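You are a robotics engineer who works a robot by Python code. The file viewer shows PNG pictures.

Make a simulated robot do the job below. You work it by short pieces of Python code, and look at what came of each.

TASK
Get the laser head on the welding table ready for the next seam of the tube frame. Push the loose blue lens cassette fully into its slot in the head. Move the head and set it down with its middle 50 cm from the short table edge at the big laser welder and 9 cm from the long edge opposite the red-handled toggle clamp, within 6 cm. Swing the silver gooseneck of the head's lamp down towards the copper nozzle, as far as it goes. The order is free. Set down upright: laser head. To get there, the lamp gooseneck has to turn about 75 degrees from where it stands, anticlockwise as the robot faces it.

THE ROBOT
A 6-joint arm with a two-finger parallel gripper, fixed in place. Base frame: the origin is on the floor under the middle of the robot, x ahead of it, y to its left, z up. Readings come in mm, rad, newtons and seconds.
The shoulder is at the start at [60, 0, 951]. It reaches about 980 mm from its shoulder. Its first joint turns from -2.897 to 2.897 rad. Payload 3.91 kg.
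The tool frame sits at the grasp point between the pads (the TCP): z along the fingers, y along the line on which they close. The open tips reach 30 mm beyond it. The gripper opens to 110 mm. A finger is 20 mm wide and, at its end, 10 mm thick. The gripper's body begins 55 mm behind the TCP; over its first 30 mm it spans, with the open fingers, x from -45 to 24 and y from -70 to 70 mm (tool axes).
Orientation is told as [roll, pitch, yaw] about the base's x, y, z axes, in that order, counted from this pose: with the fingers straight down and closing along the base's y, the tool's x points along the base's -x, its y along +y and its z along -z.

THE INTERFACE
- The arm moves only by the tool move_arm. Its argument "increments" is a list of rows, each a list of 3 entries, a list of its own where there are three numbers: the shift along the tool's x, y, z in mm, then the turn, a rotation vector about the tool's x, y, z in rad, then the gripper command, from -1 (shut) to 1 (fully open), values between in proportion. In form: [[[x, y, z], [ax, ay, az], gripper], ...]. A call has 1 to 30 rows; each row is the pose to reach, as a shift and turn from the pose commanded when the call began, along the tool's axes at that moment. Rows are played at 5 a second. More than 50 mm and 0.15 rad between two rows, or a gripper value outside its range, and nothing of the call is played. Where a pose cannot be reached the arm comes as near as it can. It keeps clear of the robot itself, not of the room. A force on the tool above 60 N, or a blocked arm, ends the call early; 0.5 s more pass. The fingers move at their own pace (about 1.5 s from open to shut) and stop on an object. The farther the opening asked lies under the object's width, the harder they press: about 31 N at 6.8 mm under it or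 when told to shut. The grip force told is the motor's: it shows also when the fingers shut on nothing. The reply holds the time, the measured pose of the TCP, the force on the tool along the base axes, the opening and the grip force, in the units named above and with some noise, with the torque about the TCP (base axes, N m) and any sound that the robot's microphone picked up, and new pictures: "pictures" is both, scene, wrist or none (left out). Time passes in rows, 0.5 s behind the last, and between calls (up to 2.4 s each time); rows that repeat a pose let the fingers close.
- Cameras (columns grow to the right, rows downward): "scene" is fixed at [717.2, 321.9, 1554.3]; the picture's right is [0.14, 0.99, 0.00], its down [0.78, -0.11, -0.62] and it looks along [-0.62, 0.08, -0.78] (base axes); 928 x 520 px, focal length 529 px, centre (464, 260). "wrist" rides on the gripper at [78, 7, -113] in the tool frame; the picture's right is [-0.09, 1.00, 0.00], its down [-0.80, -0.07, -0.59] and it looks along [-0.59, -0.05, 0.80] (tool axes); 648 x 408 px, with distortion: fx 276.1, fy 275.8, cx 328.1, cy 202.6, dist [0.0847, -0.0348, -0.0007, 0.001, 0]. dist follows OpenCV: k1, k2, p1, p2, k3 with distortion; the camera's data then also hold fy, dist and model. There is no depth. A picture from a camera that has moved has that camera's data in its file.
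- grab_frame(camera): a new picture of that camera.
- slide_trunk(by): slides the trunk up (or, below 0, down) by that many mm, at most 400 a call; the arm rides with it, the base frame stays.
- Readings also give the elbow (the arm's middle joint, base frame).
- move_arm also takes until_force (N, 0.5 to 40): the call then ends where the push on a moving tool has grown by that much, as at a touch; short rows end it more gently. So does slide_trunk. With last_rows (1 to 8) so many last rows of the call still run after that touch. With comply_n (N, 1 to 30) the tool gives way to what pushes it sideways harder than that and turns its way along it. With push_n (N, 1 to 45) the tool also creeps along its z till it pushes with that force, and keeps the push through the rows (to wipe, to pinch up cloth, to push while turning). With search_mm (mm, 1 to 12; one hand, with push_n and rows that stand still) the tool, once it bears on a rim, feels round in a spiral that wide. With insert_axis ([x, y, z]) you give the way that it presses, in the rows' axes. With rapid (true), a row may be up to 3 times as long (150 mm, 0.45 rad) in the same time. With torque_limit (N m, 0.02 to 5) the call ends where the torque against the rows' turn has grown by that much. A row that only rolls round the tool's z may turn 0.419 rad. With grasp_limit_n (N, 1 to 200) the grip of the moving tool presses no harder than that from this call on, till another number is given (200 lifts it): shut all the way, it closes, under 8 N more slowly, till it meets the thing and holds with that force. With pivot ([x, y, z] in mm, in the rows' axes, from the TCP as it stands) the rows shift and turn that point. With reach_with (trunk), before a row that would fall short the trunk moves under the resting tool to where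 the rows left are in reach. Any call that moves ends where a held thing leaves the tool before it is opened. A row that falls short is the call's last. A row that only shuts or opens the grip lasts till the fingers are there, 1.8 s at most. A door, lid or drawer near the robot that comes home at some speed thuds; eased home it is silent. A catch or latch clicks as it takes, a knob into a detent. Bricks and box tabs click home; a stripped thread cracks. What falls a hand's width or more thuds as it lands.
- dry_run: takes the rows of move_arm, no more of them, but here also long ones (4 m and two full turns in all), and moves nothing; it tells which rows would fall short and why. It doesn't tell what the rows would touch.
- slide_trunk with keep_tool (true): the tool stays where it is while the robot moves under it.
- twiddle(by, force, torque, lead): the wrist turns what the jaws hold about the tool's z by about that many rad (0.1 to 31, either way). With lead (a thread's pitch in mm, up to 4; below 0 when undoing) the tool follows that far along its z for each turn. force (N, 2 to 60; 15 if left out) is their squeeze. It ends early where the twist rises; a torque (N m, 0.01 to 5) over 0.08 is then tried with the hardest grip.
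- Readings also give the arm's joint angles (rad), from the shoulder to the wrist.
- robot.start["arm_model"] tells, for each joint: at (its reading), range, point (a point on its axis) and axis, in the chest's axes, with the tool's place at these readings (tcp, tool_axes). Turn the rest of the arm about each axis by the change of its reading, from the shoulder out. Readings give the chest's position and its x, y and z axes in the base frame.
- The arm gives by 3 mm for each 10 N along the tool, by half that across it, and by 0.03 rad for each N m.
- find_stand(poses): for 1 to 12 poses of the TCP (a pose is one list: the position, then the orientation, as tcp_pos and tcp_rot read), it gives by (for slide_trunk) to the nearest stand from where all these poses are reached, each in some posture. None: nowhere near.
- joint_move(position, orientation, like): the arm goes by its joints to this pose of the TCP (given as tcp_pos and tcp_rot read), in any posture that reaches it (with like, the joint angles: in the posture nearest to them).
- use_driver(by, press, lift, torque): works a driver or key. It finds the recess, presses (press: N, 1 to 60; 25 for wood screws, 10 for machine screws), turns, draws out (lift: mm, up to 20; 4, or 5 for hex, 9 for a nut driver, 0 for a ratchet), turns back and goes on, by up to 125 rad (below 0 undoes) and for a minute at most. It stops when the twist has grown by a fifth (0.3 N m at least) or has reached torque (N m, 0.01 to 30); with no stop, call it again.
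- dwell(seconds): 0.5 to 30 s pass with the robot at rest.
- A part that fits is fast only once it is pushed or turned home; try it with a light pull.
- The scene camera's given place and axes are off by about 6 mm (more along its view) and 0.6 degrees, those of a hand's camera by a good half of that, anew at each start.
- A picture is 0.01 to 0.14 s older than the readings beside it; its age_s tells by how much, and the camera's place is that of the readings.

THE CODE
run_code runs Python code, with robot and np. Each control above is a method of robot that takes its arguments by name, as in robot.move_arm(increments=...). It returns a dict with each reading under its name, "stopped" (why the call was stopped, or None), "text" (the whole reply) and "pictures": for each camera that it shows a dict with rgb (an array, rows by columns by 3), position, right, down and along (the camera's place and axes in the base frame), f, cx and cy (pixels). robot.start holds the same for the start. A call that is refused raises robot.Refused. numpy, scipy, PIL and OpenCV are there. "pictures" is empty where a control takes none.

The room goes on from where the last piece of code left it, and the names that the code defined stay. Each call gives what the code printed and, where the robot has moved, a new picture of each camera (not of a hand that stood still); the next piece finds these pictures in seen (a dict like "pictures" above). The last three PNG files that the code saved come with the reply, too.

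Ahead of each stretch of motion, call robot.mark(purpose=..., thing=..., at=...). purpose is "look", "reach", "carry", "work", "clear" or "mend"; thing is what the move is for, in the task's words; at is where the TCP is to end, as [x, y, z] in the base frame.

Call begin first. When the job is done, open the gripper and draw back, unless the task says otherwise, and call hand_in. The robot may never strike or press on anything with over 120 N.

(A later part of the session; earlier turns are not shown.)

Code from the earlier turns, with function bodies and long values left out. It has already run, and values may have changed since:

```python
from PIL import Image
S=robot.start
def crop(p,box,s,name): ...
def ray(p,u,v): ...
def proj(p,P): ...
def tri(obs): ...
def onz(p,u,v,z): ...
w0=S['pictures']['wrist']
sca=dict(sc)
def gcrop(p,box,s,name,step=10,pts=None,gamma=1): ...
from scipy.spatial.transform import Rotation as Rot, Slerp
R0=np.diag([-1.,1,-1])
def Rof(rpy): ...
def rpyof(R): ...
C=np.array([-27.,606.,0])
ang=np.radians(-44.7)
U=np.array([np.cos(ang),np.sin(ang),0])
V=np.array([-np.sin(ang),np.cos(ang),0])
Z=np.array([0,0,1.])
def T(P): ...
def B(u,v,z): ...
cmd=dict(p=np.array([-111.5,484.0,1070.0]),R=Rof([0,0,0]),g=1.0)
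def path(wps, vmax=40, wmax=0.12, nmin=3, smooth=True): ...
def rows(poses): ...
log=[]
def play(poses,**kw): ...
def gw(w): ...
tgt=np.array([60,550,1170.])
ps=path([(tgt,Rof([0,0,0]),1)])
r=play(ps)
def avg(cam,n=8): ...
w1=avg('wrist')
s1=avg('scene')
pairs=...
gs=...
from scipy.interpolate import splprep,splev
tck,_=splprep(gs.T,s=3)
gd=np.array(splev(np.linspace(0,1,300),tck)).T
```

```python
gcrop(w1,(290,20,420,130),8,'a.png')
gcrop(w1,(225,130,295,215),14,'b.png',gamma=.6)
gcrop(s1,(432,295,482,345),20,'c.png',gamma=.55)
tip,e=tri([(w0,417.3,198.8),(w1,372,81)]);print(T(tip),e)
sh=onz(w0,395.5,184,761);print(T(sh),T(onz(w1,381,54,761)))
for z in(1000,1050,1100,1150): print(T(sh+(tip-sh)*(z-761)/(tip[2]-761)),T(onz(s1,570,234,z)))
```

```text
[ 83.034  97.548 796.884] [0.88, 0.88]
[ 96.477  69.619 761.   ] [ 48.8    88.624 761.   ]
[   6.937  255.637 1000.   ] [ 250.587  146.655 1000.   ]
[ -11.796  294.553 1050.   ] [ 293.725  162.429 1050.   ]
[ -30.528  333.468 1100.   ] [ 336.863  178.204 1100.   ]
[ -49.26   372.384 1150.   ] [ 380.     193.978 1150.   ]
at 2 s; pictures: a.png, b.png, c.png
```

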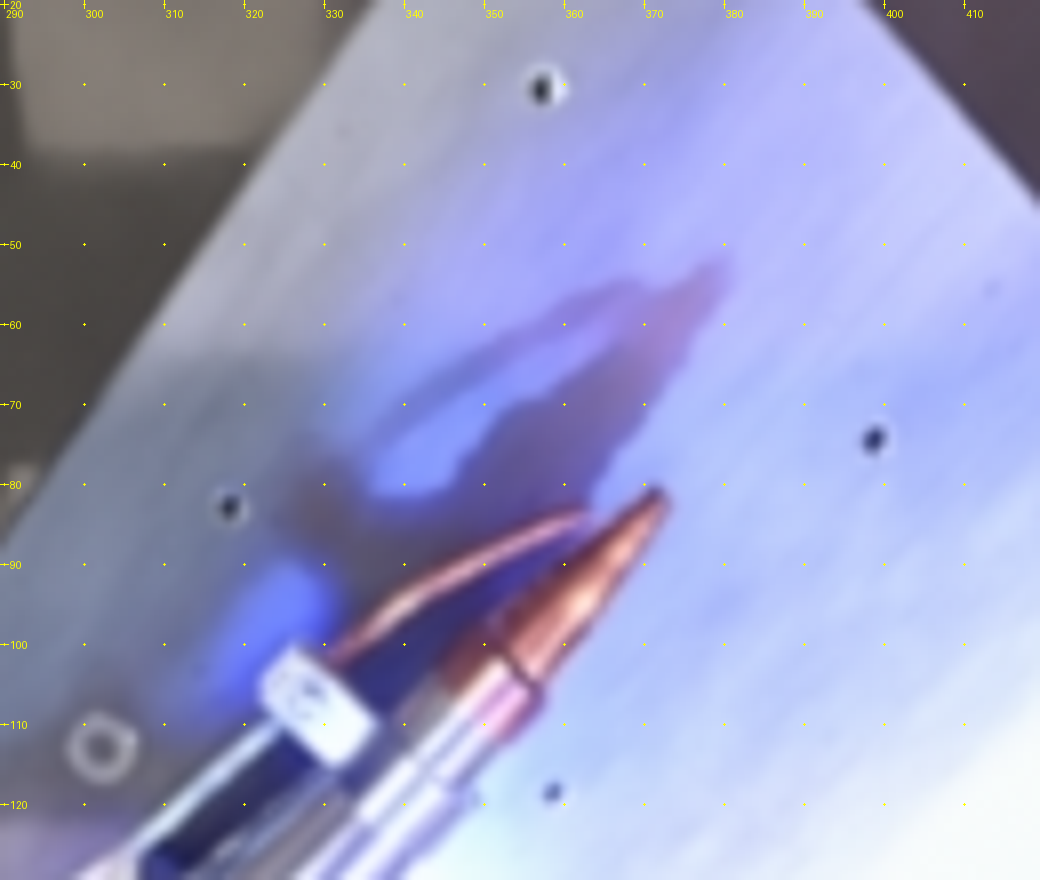

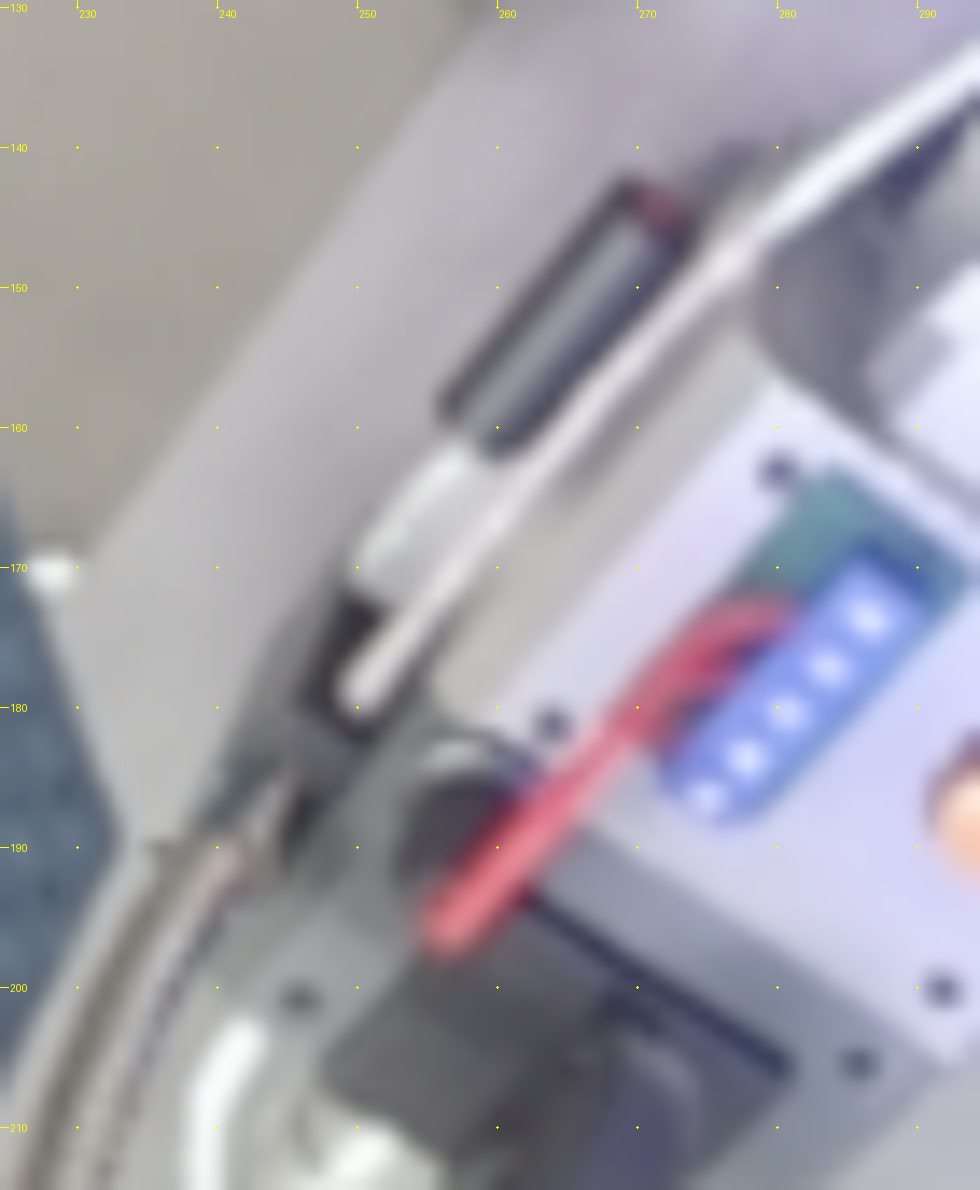

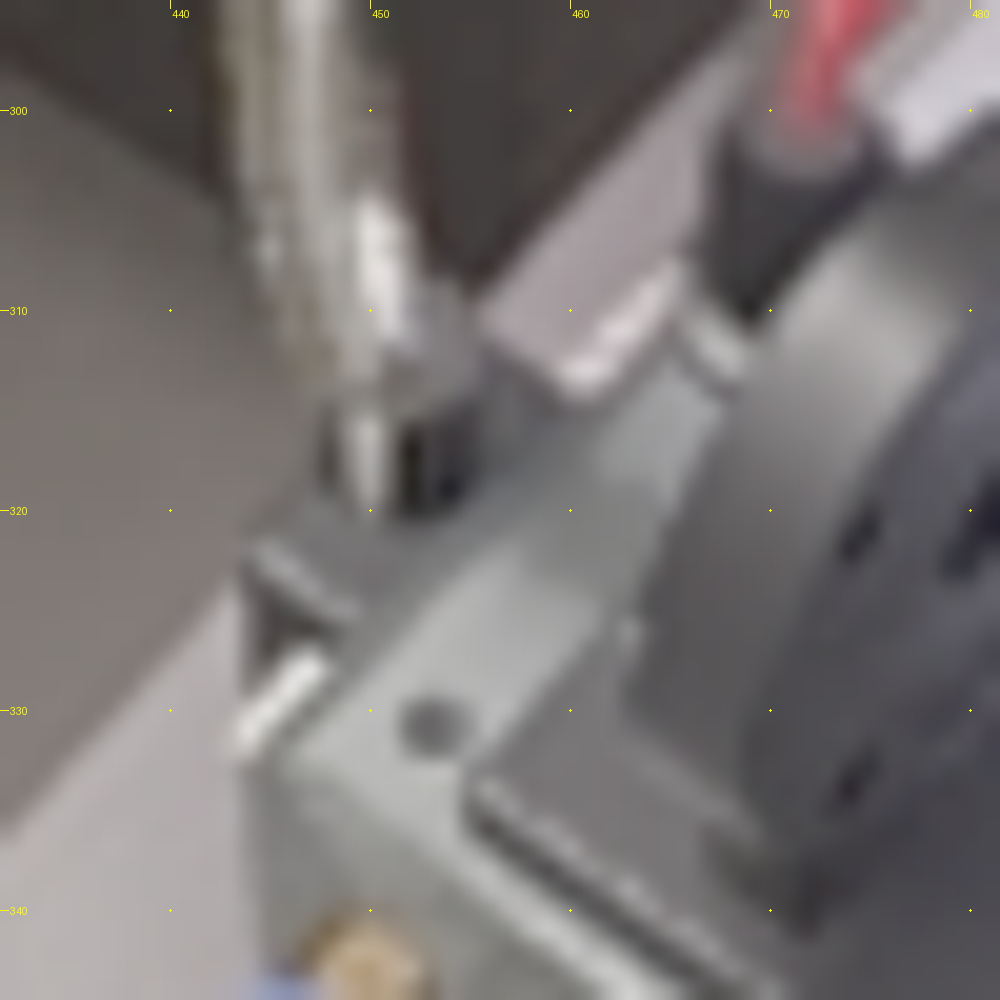

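```python
AM=S['arm_model']
def fk(q,chest=(0.5,0.4,951.9)):
    pts=[np.array(p,float) for p in AM['point']];ax=[np.array(a,float) for a in AM['axis']]
    tcp=np.array(AM['tcp'],float);R=np.array(AM['tool_axes'],float).T
    for i in range(7):
        if np.linalg.norm(ax[i])<.5: continue
        M=Rot.from_rotvec(ax[i]/np.linalg.norm(ax[i])*(q[i]-AM['at'][i])).as_matrix();o=pts[i]
        for j in range(i+1,7): pts[j]=o+M@(pts[j]-o);ax[j]=M@ax[j]
        tcp=o+M@(tcp-o);R=M@R
    c=np.array(chest);return tcp+c,R,[p+c for p in pts]
from scipy.optimize import least_squares
idx=[0,1,3,4,5,6]
def ik(p,R,q0,chest=(0.5,0.4,951.9)):
    def f(x):
        q=np.zeros(7);q[idx]=x;a,b,_=fk(q,chest);return np.r_[a-p,200*Rot.from_matrix(b.T@R).as_rotvec()]
    s=least_squares(f,np.array(q0)[idx]);q=np.zeros(7);q[idx]=s.x;return q,np.linalg.norm(s.fun)
print(fk(r['joint angles'])[0],r['tcp_pos'])
Rm=Rof(r['tcp_rot']);camT=dict(position=Rm.T@(w1['position']-np.array(r['tcp_pos'])),**{k:Rm.T@w1[k] for k in('right','down','along')});print(camT)
def camat(p,R):
    c={k:w1[k] for k in('f','fy','cx','cy','dist')};c['position']=p+R@camT['position']
    for k in('right','down','along'):c[k]=R@camT[k]
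    return c
def rot(ax,deg): return Rot.from_rotvec(np.array(ax)/np.linalg.norm(ax)*np.radians(deg)).as_matrix()
Rg=rot(U,30)@Rof([0,0,np.radians(45.3)]);print(Rg[:,2]@V,rpyof(Rg))
test=[B(300,166,1060),B(355,185,1120),B(360,130,1120),B(390,60,1020),B(376,29,841),B(76,284,790),B(700,600,800),B(1000,600,800)]
for p,rpy in [(B(95,70,1160),[0,-.45,0.1]),(B(90,70,1150),[0,-.52,.25]),(B(90,60,1160),[0,-.5,.3])]:
    c=camat(p,Rof(rpy));print([tuple(proj(c,t).round()) for t in test])
q=r['joint angles']
for p in(B(76,272,815),B(76,250,900),B(252,78,905),B(252,78,855)):
    q,e=ik(p,Rg,q);print(q,e,T(fk(q)[2][3]),T(fk(q)[2][5]))
```

```text
[  61.244  550.192 1170.276] [61.5, 550.1, 1169.1]
{'position': array([  79.114,    5.986, -113.827]), 'right': array([-0.089,  0.996,  0.001]), 'down': array([-0.8  , -0.07 , -0.595]), 'along': array([-0.593, -0.054,  0.804])}
0.5 [-0.    -0.524  0.791]
[(np.float64(267.0), np.float64(209.0)), (np.float64(252.0), np.float64(265.0)), (np.float64(211.0), np.float64(259.0)), (np.float64(161.0), np.float64(181.0)), (np.float64(169.0), np.float64(69.0)), (np.float64(426.0), np.float64(26.0)), (np.float64(307.0), np.float64(217.0)), (np.float64(260.0), np.float64(239.0))]
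[(np.float64(236.0), np.float64(202.0)), (np.float64(217.0), np.float64(258.0)), (np.float64(172.0), np.float64(252.0)), (np.float64(113.0), np.float64(163.0)), (np.float64(124.0), np.float64(33.0)), (np.float64(407.0), np.float64(26.0)), (np.float64(272.0), np.float64(203.0)), (np.float64(219.0), np.float64(222.0))]
[(np.float64(234.0), np.float64(199.0)), (np.float64(212.0), np.float64(254.0)), (np.float64(169.0), np.float64(247.0)), (np.float64(112.0), np.float64(158.0)), (np.float64(126.0), np.float64(30.0)), (np.float64(401.0), np.float64(37.0)), (np.float64(262.0), np.float64(205.0)), (np.float64(208.0), np.float64(224.0))]
[-1.444  0.939  0.     1.195 -0.529  0.647  1.022] 2.6250956301527254e-13 [ 278.612  -94.959 1157.934] [ 76.    169.5   992.535]
[-1.464  0.794  0.     1.231 -0.475  0.752  0.964] 8.71700053057872e-13 [ 293.937 -125.343 1205.624] [  76.     147.5   1077.535]
[-1.392  0.259  0.     2.138 -0.784  0.412  1.276] 7.468111953069036e-12 [ 409.711 -254.183 1328.949] [ 252.     -24.5   1082.535]
[-1.392  0.355  0.     2.176 -1.059  0.331  1.571] 3.237041268093626e-13 [ 389.688 -225.007 1313.934] [ 252.     -24.5   1032.535]
at 2 s; pictures: none, as the robot has not moved
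```

```python
tgt=B(85,85,1160)
ps=path([(tgt,Rof([0,-.58,.28]),gw(32))])
robot.mark(purpose='reach',thing='blue lens cassette',at=tgt.tolist())
r=play(ps)
w2=avg('wrist')
gcrop(w2,(60,0,360,270),4,'a.png',step=20)
gcrop(w2,(340,0,640,270),4,'b.png',step=20)
```

```text
clock: 4.1
tcp_pos: [92.0, 607.3, 1159.4]
tcp_rot: [-0.003, -0.583, 0.282]
contact_force: [0.2, -0.3, -0.5]
moment: [-0.04, -0.03, -0.04]
width: 32.0
finger_force: 0.0
joint angles: [-1.7, 0.457, 0.0, 1.115, -0.578, 1.489, 1.443]
elbow: [31.6, 208.7, 1292.3]
joints allow a turn about the tool's z of: [1.571, -4.363]
trunk travel left (down, up): [-376.0, 234.0]
chest position: [0.4, 0.6, 951.9]
chest axes: [[1.0, -0.0001, 0.0002], [0.0001, 1.0, -0.0003], [-0.0002, 0.0003, 1.0]]
stopped: None  uvz [  83.671   84.628 1159.4  ]
at 4 s; pictures: scene, wrist, a.png, b.png
```

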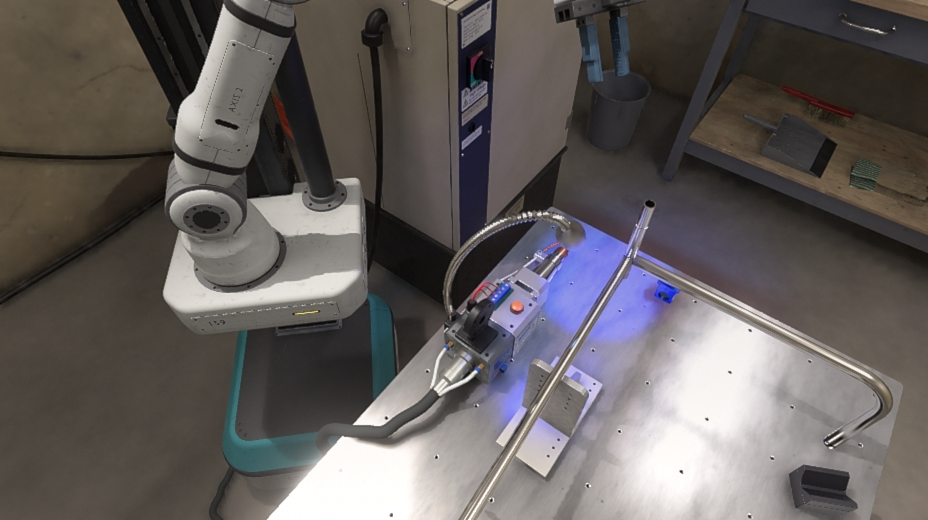

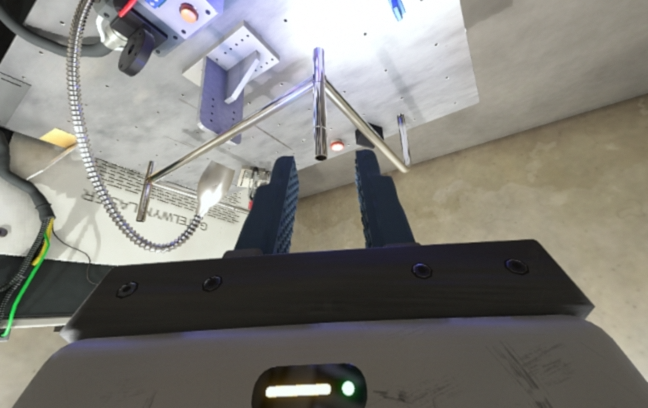

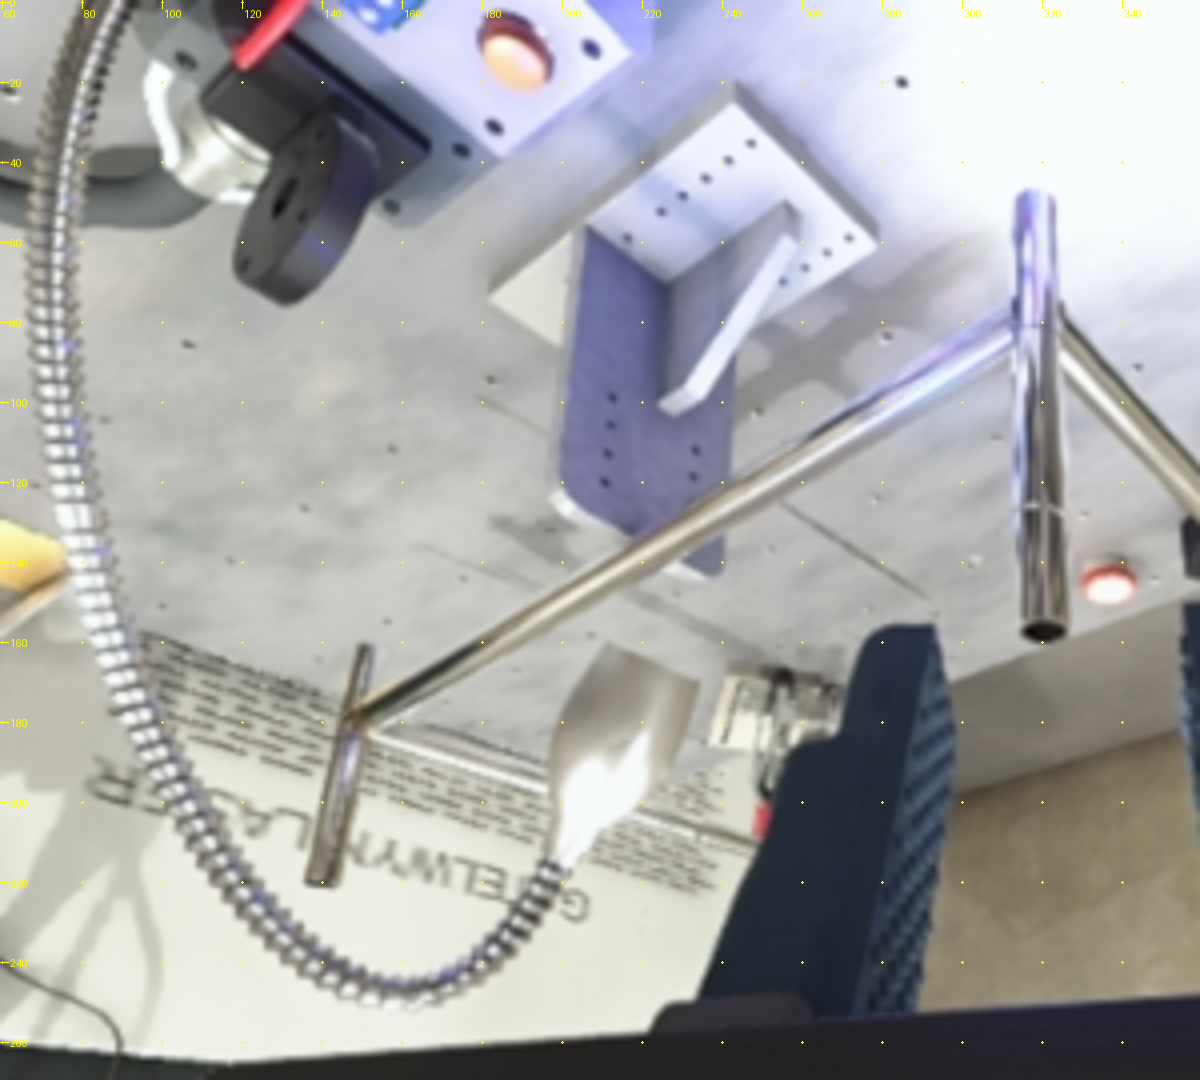

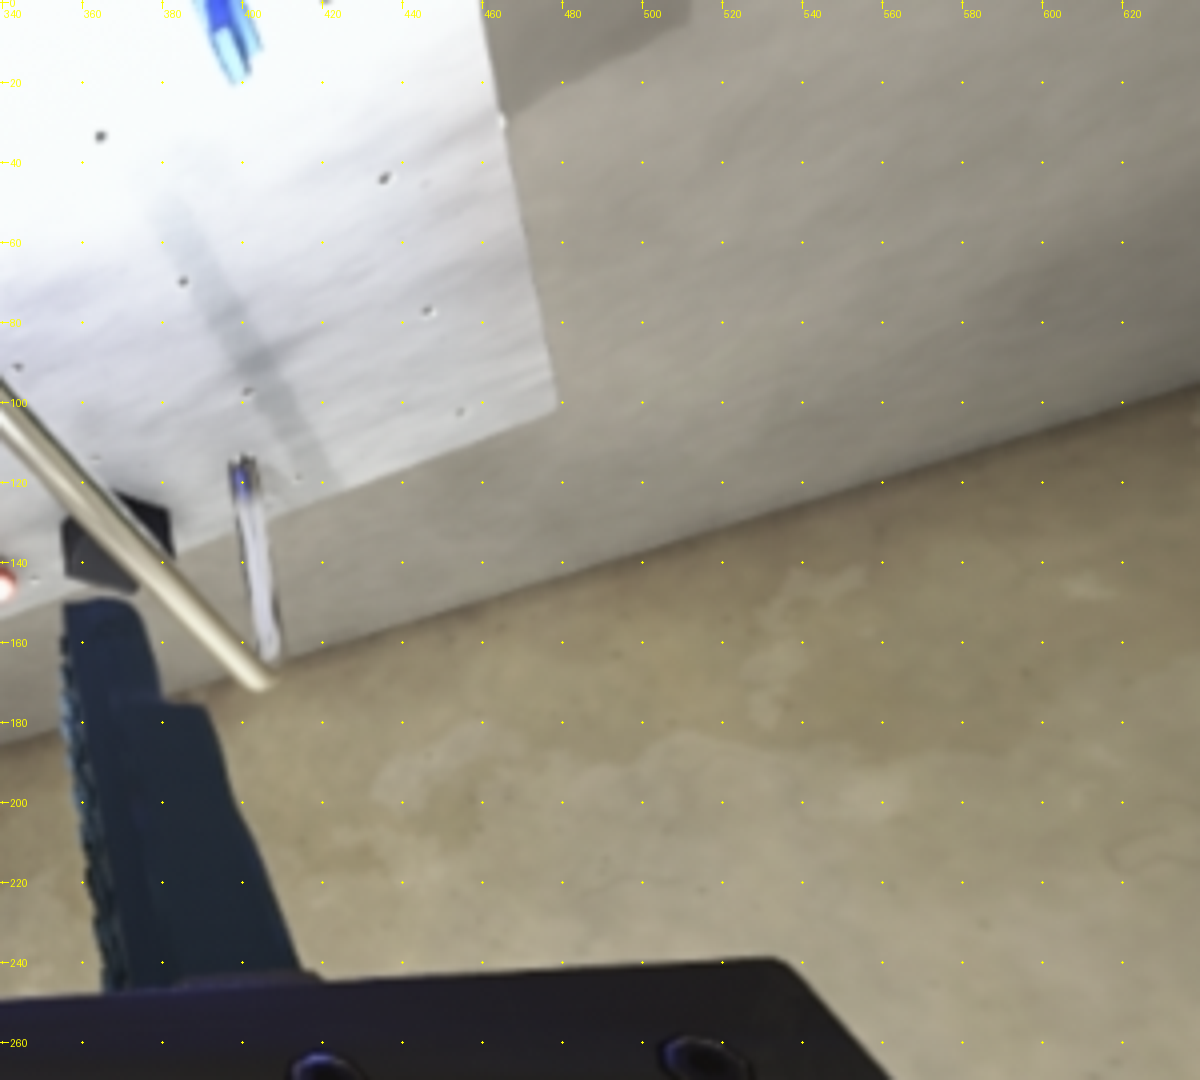

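```python
for uv in [(95,157),(140,170),(190,184),(237,185),(255,180),(478,102),(0,127),(30,137),(337,145),(0,60),(18,36)]:
    print(uv,T(onz(w2,*uv,761)).round())
gw2=[(88,0),(81,20),(75,40),(73,60),(73.5,80),(75.5,100),(78,120),(81,140),(86,160),(93,180),(104,200),(118,220),(135,238),(158,246.5),(175,242),(188,232),(198,217)]
for b in gw2:
    res=[tri([(s1,*a),(w2,*b)]) for a in gd];e=np.array([x[1][0] for x in res]);i=e.argmin()
    print(b,[(gd[i].round(0).tolist(),T(res[i][0]).round(0).tolist(),float(e[i])) for i in range(300) if e[i]<=e[max(i-1,0)] and e[i]<=e[min(i+1,299)]])
for n,a,b in [('lamp',(570,235),(219,172)),('stubtop',(649,203.5),(320.5,157)),('sA',(529.9,304.3),(207.3,11.3)),('sB',(511.1,325.7),(183.2,31)),('sE',(486.3,354.3),(157.5,51))]:
    X,e=tri([(s1,*a),(w2,*b)]);print(n,T(X),e)
im=Image.fromarray(w2['rgb']).crop((0,20,300,360)).rotate(180).resize((1200,1360),Image.BICUBIC);im.save('a.png')
gcrop(s1,(290,0,600,320),4,'b.png',step=50,gamma=.7)
```

```text
(95, 157) [985. 231. 761.]
(140, 170) [975. 345. 761.]
(190, 184) [956. 502. 761.]
(237, 185) [833. 612. 761.]
(255, 180) [747. 623. 761.]
(478, 102) [  6. 657. 761.]
(0, 127) [991.  44. 761.]
(30, 137) [992.  98. 761.]
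(337, 145) [376. 605. 761.]
(0, 60) [717.  -6. 761.]
(18, 36) [627.  -1. 761.]
(88, 0) [([449.0, 310.0], [377.0, 28.0, 850.0], 0.14), ([450.0, 270.0], [338.0, 12.0, 896.0], 10.7), ([476.0, 237.0], [290.0, 15.0, 938.0], 0.0)]
(81, 20) [([447.0, 303.0], [382.0, 29.0, 879.0], 0.1), ([450.0, 270.0], [348.0, 17.0, 913.0], 7.16), ([450.0, 269.0], [348.0, 17.0, 914.0], 7.16), ([471.0, 242.0], [308.0, 18.0, 946.0], 0.09)]
(75, 40) [([446.0, 294.0], [385.0, 29.0, 907.0], 0.01), ([450.0, 269.0], [358.0, 22.0, 932.0], 4.0), ([450.0, 268.0], [357.0, 22.0, 932.0], 4.0), ([465.0, 247.0], [328.0, 21.0, 954.0], 0.01)]
(73, 60) [([446.0, 288.0], [389.0, 34.0, 931.0], 0.07), ([450.0, 269.0], [368.0, 28.0, 948.0], 2.41), ([451.0, 268.0], [366.0, 28.0, 949.0], 2.41), ([461.0, 251.0], [344.0, 27.0, 965.0], 0.01)]
(73.5, 80) [([446.0, 285.0], [396.0, 40.0, 951.0], 0.01), ([450.0, 268.0], [377.0, 35.0, 965.0], 1.79), ([451.0, 268.0], [376.0, 35.0, 965.0], 1.79), ([459.0, 253.0], [357.0, 33.0, 978.0], 0.0)]
(75.5, 100) [([446.0, 285.0], [406.0, 48.0, 969.0], 0.02), ([450.0, 268.0], [387.0, 43.0, 981.0], 1.76), ([459.0, 253.0], [366.0, 41.0, 993.0], 0.01)]
(78, 120) [([446.0, 286.0], [417.0, 58.0, 986.0], 0.01), ([450.0, 269.0], [397.0, 52.0, 998.0], 1.92), ([460.0, 252.0], [375.0, 49.0, 1010.0], 0.01)]
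(81, 140) [([446.0, 289.0], [430.0, 68.0, 1003.0], 0.03), ([450.0, 268.0], [407.0, 61.0, 1016.0], 2.32), ([461.0, 251.0], [383.0, 57.0, 1027.0], 0.05)]
(86, 160) [([446.0, 295.0], [446.0, 81.0, 1020.0], 0.05), ([450.0, 269.0], [418.0, 71.0, 1033.0], 3.61), ([450.0, 268.0], [418.0, 71.0, 1034.0], 3.61), ([466.0, 247.0], [387.0, 67.0, 1046.0], 0.07)]
(93, 180) [([447.0, 304.0], [464.0, 98.0, 1036.0], 0.02), ([450.0, 269.0], [430.0, 83.0, 1052.0], 5.89), ([450.0, 269.0], [429.0, 82.0, 1052.0], 5.89), ([471.0, 241.0], [389.0, 77.0, 1065.0], 0.05)]
(104, 200) [([451.0, 315.0], [482.0, 119.0, 1054.0], 0.84), ([450.0, 270.0], [442.0, 97.0, 1071.0], 10.24), ([450.0, 270.0], [441.0, 97.0, 1071.0], 10.24), ([482.0, 234.0], [387.0, 91.0, 1086.0], 0.04)]
(118, 220) [([451.0, 315.0], [492.0, 136.0, 1078.0], 8.18), ([449.0, 271.0], [453.0, 114.0, 1092.0], 16.48), ([495.0, 226.0], [384.0, 106.0, 1107.0], 0.02)]
(135, 238) [([451.0, 315.0], [500.0, 155.0, 1101.0], 17.95), ([448.0, 275.0], [465.0, 133.0, 1112.0], 25.05), ([512.0, 219.0], [379.0, 124.0, 1125.0], 0.04)]
(158, 246.5) [([451.0, 315.0], [499.0, 172.0, 1113.0], 32.44), ([448.0, 278.0], [468.0, 152.0, 1122.0], 38.26), ([448.0, 276.0], [467.0, 151.0, 1122.0], 38.25), ([534.0, 215.0], [367.0, 144.0, 1134.0], 0.07)]
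(175, 242) [([451.0, 315.0], [489.0, 179.0, 1107.0], 43.79), ([447.0, 281.0], [461.0, 159.0, 1115.0], 48.87), ([447.0, 279.0], [460.0, 158.0, 1116.0], 48.87), ([549.0, 217.0], [354.0, 157.0, 1129.0], 0.1)]
(188, 232) [([451.0, 315.0], [476.0, 180.0, 1092.0], 52.66), ([446.0, 284.0], [451.0, 161.0, 1101.0], 57.28), ([447.0, 283.0], [450.0, 160.0, 1102.0], 57.29), ([559.0, 221.0], [342.0, 164.0, 1118.0], 0.01)]
(198, 217) [([451.0, 315.0], [460.0, 176.0, 1070.0], 59.43), ([446.0, 285.0], [436.0, 157.0, 1081.0], 63.8), ([446.0, 284.0], [436.0, 156.0, 1081.0], 63.8), ([446.0, 284.0], [435.0, 156.0, 1081.0], 63.8), ([564.0, 224.0], [329.0, 165.0, 1101.0], 0.14)]
lamp [ 294.771  163.909 1050.061] [0.76, 0.76]
stubtop [ 178.563  218.292 1045.324] [0.28, 0.28]
sA [282.214 119.729 837.747] [0.23, 0.23]
sB [334.029 117.778 837.487] [0.25, 0.25]
sE [397.596 115.339 835.365] [0.4, 0.4]
at 4 s; pictures: a.png, b.png
```

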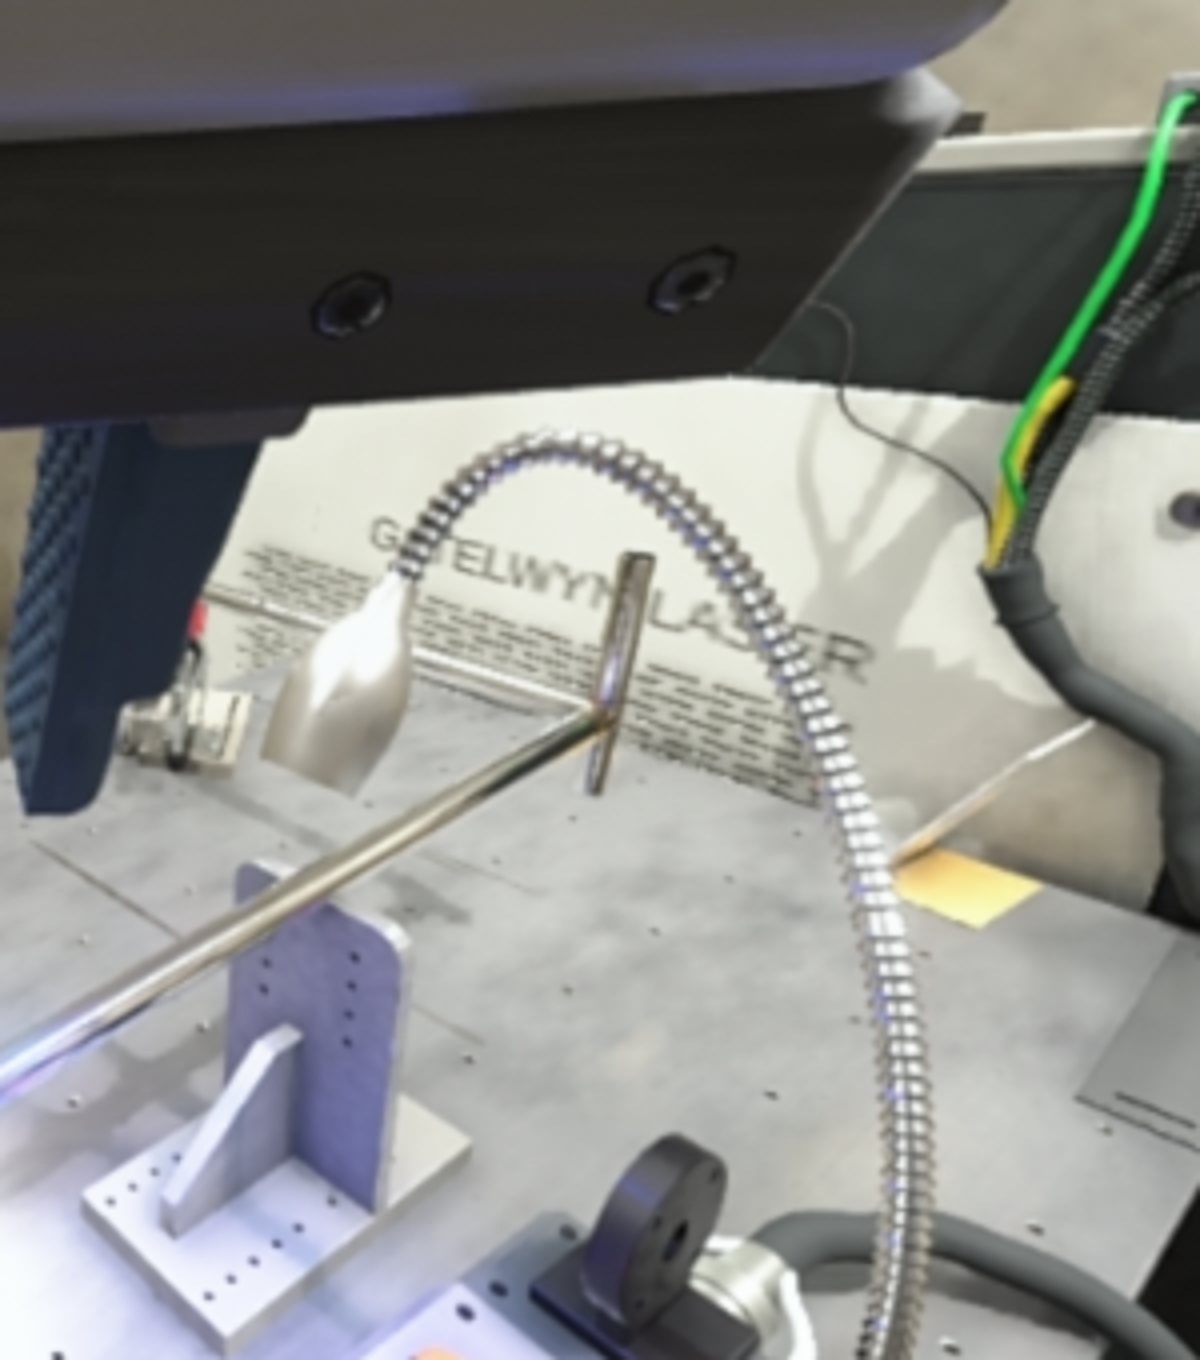

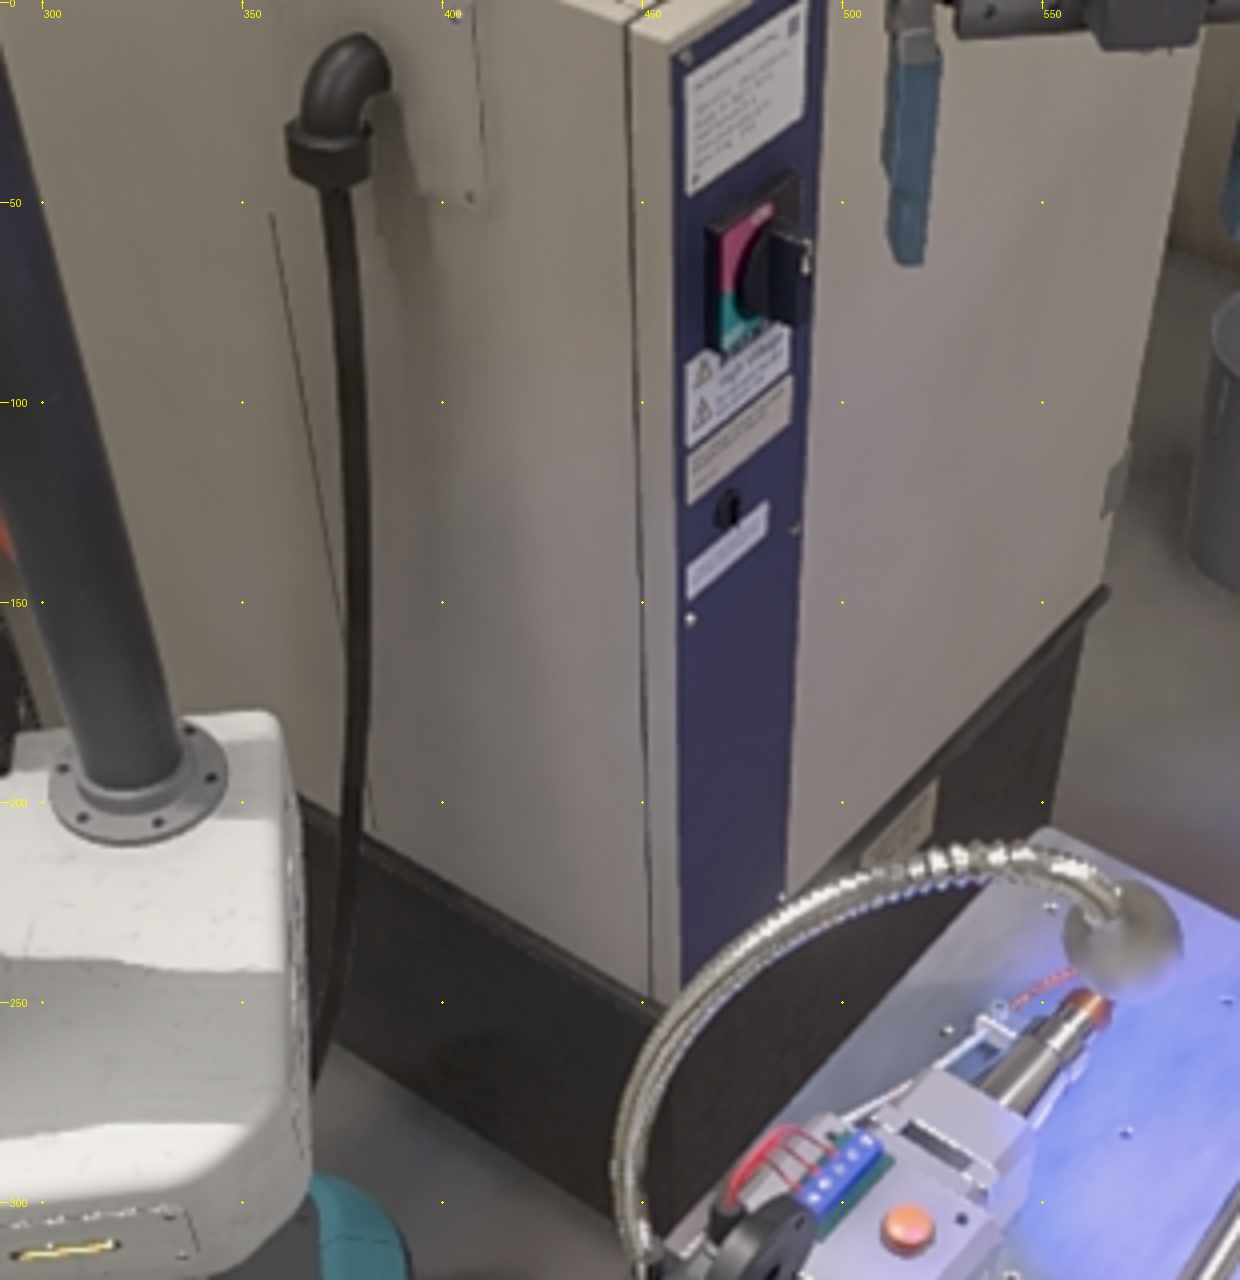

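```python
tgt=B(62,235,890)
ps=path([(B(58,175,1040),Rg,gw(32)),(tgt,Rg,gw(32))])
print(robot.dry_run(increments=rows(ps))['text'])
robot.mark(purpose='reach',thing='blue lens cassette',at=tgt.tolist())
r=play(ps)
w3=avg('wrist');s3=avg('scene')
gcrop(w3,(240,10,400,170),7,'a.png')
gcrop(s3,(480,100,720,330),5,'b.png',step=20)
```

```text
every row is in reach
clock: 6.6
tcp_pos: [180.5, 731.1, 890.5]
tcp_rot: [-0.005, -0.52, 0.793]
contact_force: [-1.2, -0.8, 0.2]
moment: [-0.01, 0.01, 0.01]
width: 32.0
finger_force: 0.0
joint angles: [-1.497, 0.803, 0.0, 1.239, -0.499, 0.754, 1.014]
elbow: [81.6, 310.2, 1202.7]
joints allow a turn about the tool's z of: [1.92, -4.014]
trunk travel left (down, up): [-376.0, 234.0]
chest position: [0.6, 0.5, 951.9]
chest axes: [[1.0, -0.0001, 0.0], [0.0001, 1.0, -0.0002], [0.0, 0.0002, 1.0]]
stopped: None  uvz [ 59.496 234.875 890.5  ]
at 7 s; pictures: scene, wrist, a.png, b.png
```

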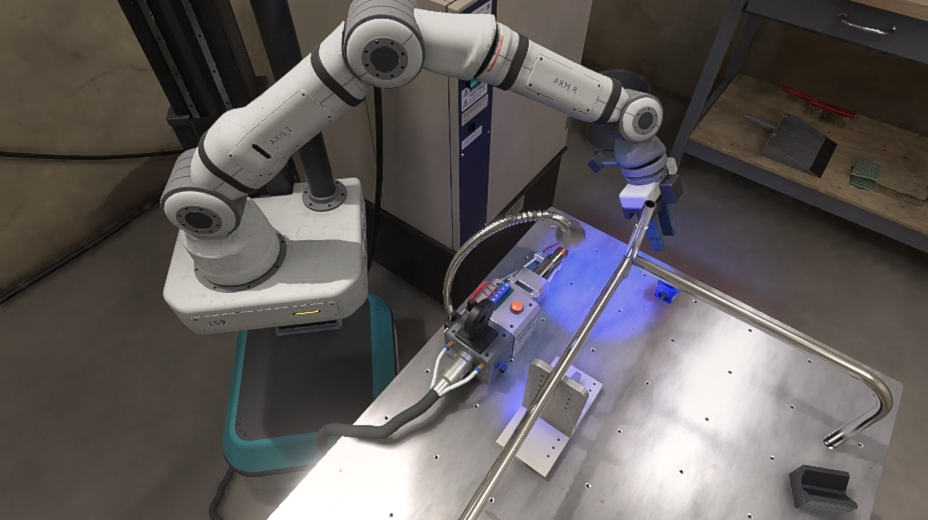

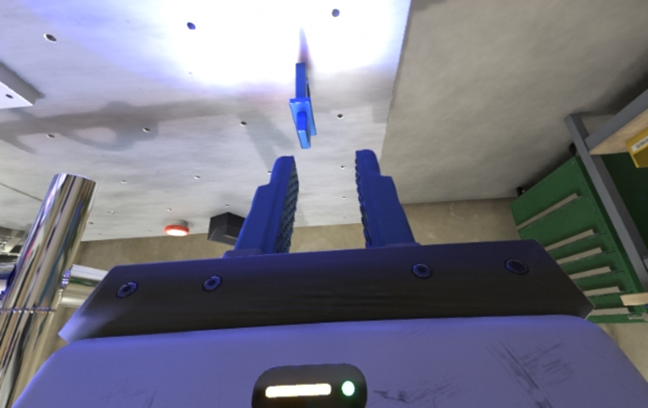

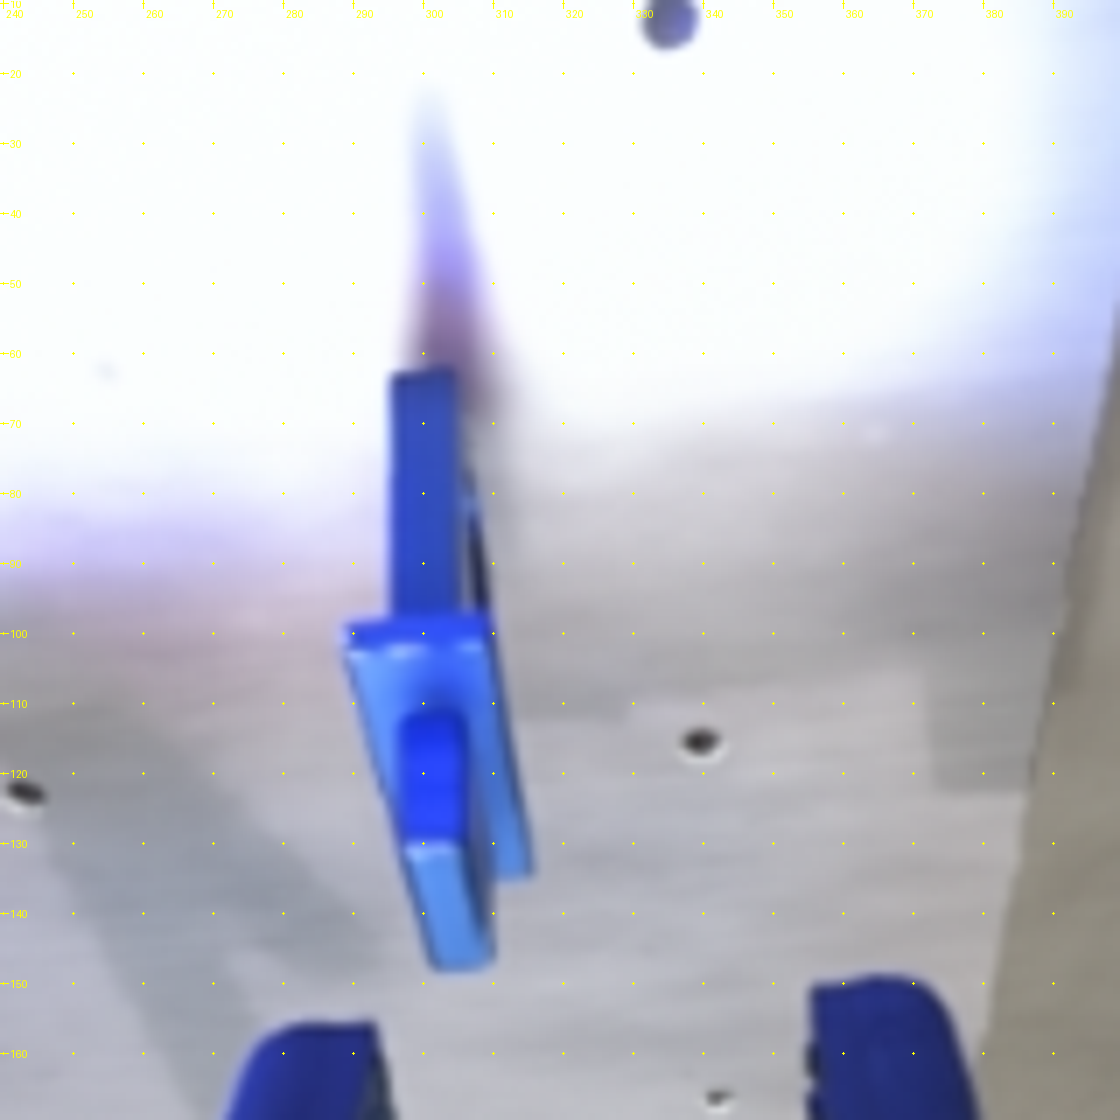

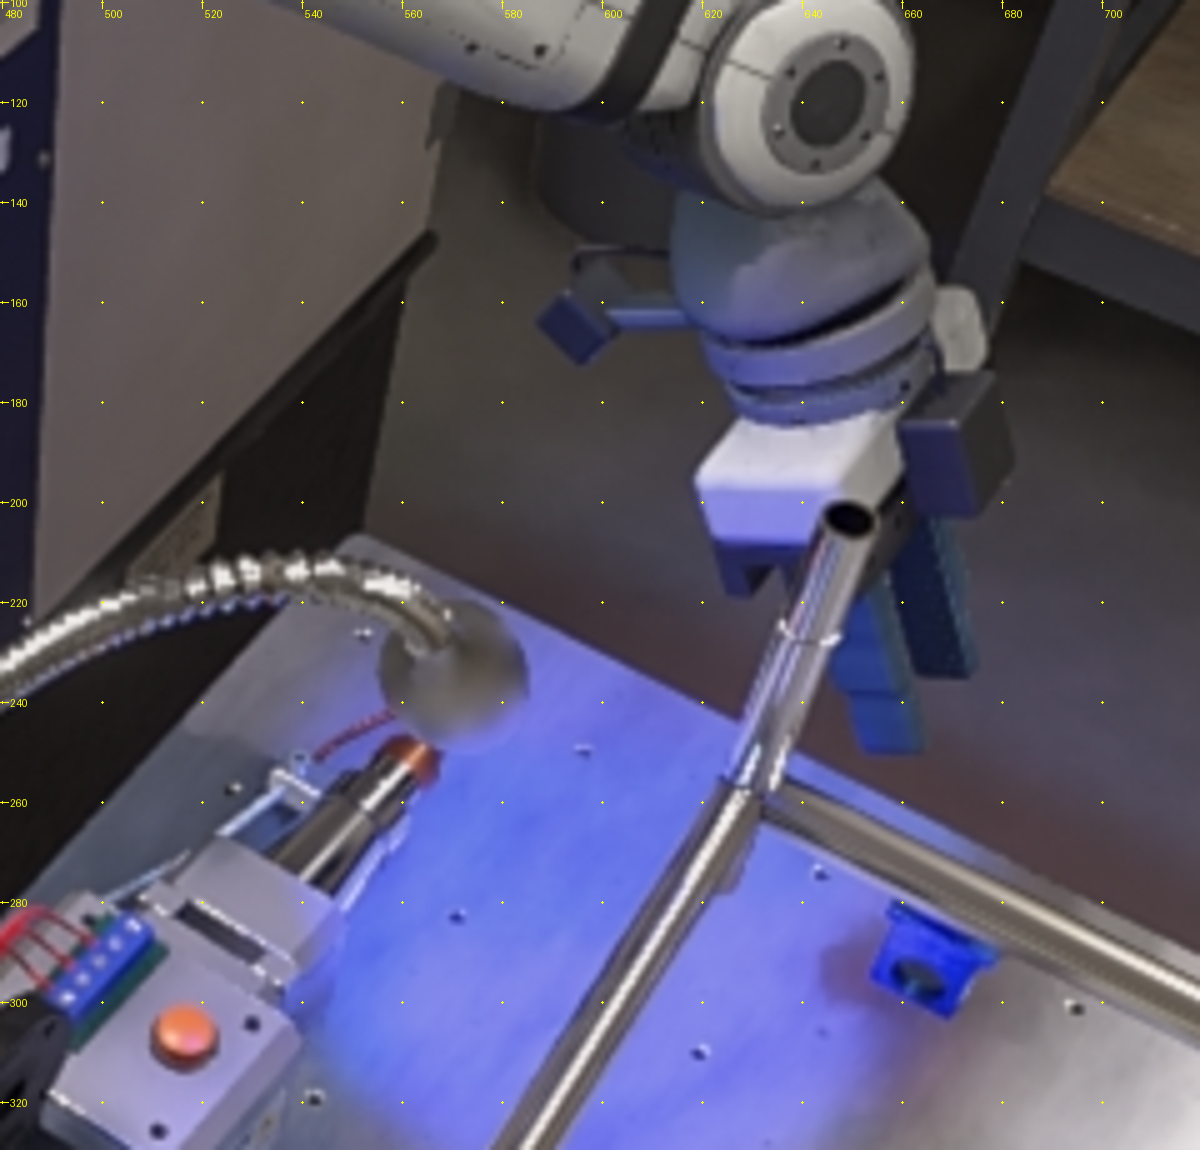

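```python
from scipy import ndimage as ndi
def darkspot(p,uv,rad=5,sg=1.0):
    g=p['rgb'].astype(float)[...,:2].mean(2)
    u,v=int(round(uv[0])),int(round(uv[1]));R=rad+7
    if u<R or v<R-4 or u>=g.shape[1]-R or v>=g.shape[0]-R: return None
    g=np.pad(g,20,mode='edge');a=g[v+20-R:v+21+R,u+20-R:u+21+R];bg=np.median(a);d=ndi.gaussian_filter(bg-a,sg)
    m=np.zeros_like(d);m[7:-7,7:-7]=1;j,i=np.unravel_index((d*m).argmax(),d.shape)
    if d[j,i]<0.12*bg: return None
    lab,_=ndi.label(d>0.4*d[j,i]);mk=lab==lab[j,i]
    if mk.sum()>90 or mk[0].any() or mk[-1].any() or mk[:,0].any() or mk[:,-1].any(): return None
    y,x=ndi.center_of_mass(mk*(d-0.4*d[j,i]));return np.array([u-R+x,v-R+y])
views=dict(s=sca,w0=w0,w1=w1,w2=w2,w3=w3)
obsH=[]
def findholes(n,p,name=None):
    pts=[]
    for i in range(8):
        for j in range(7):
            P=B(49+99.6*i,33+99.6*j,760.5)
            if (P-p['position'])@p['along']<50: continue
            dd=P-p['position']
            if dd@p['along']/np.linalg.norm(dd)<.6 or -dd[2]/np.linalg.norm(dd)<.5: continue
            uv=proj(p,P)
            if n!='s' and uv[1]>245: continue
            h=darkspot(p,uv)
            if h is not None: obsH.append((n,i,j,h));pts.append(h)
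    return pts
ims=[]
for n,p in views.items():
    pts=findholes(n,p);print(n,len(pts))
    if n in('s','w1','w3'): gcrop(p,(0,0,p['rgb'].shape[1],p['rgb'].shape[0]),2,n+'.png',step=100,pts=pts)
```

```text
s 20
w0 3
w1 11
w2 7
w3 6
at 7 s; pictures: s.png, w1.png, w3.png
```

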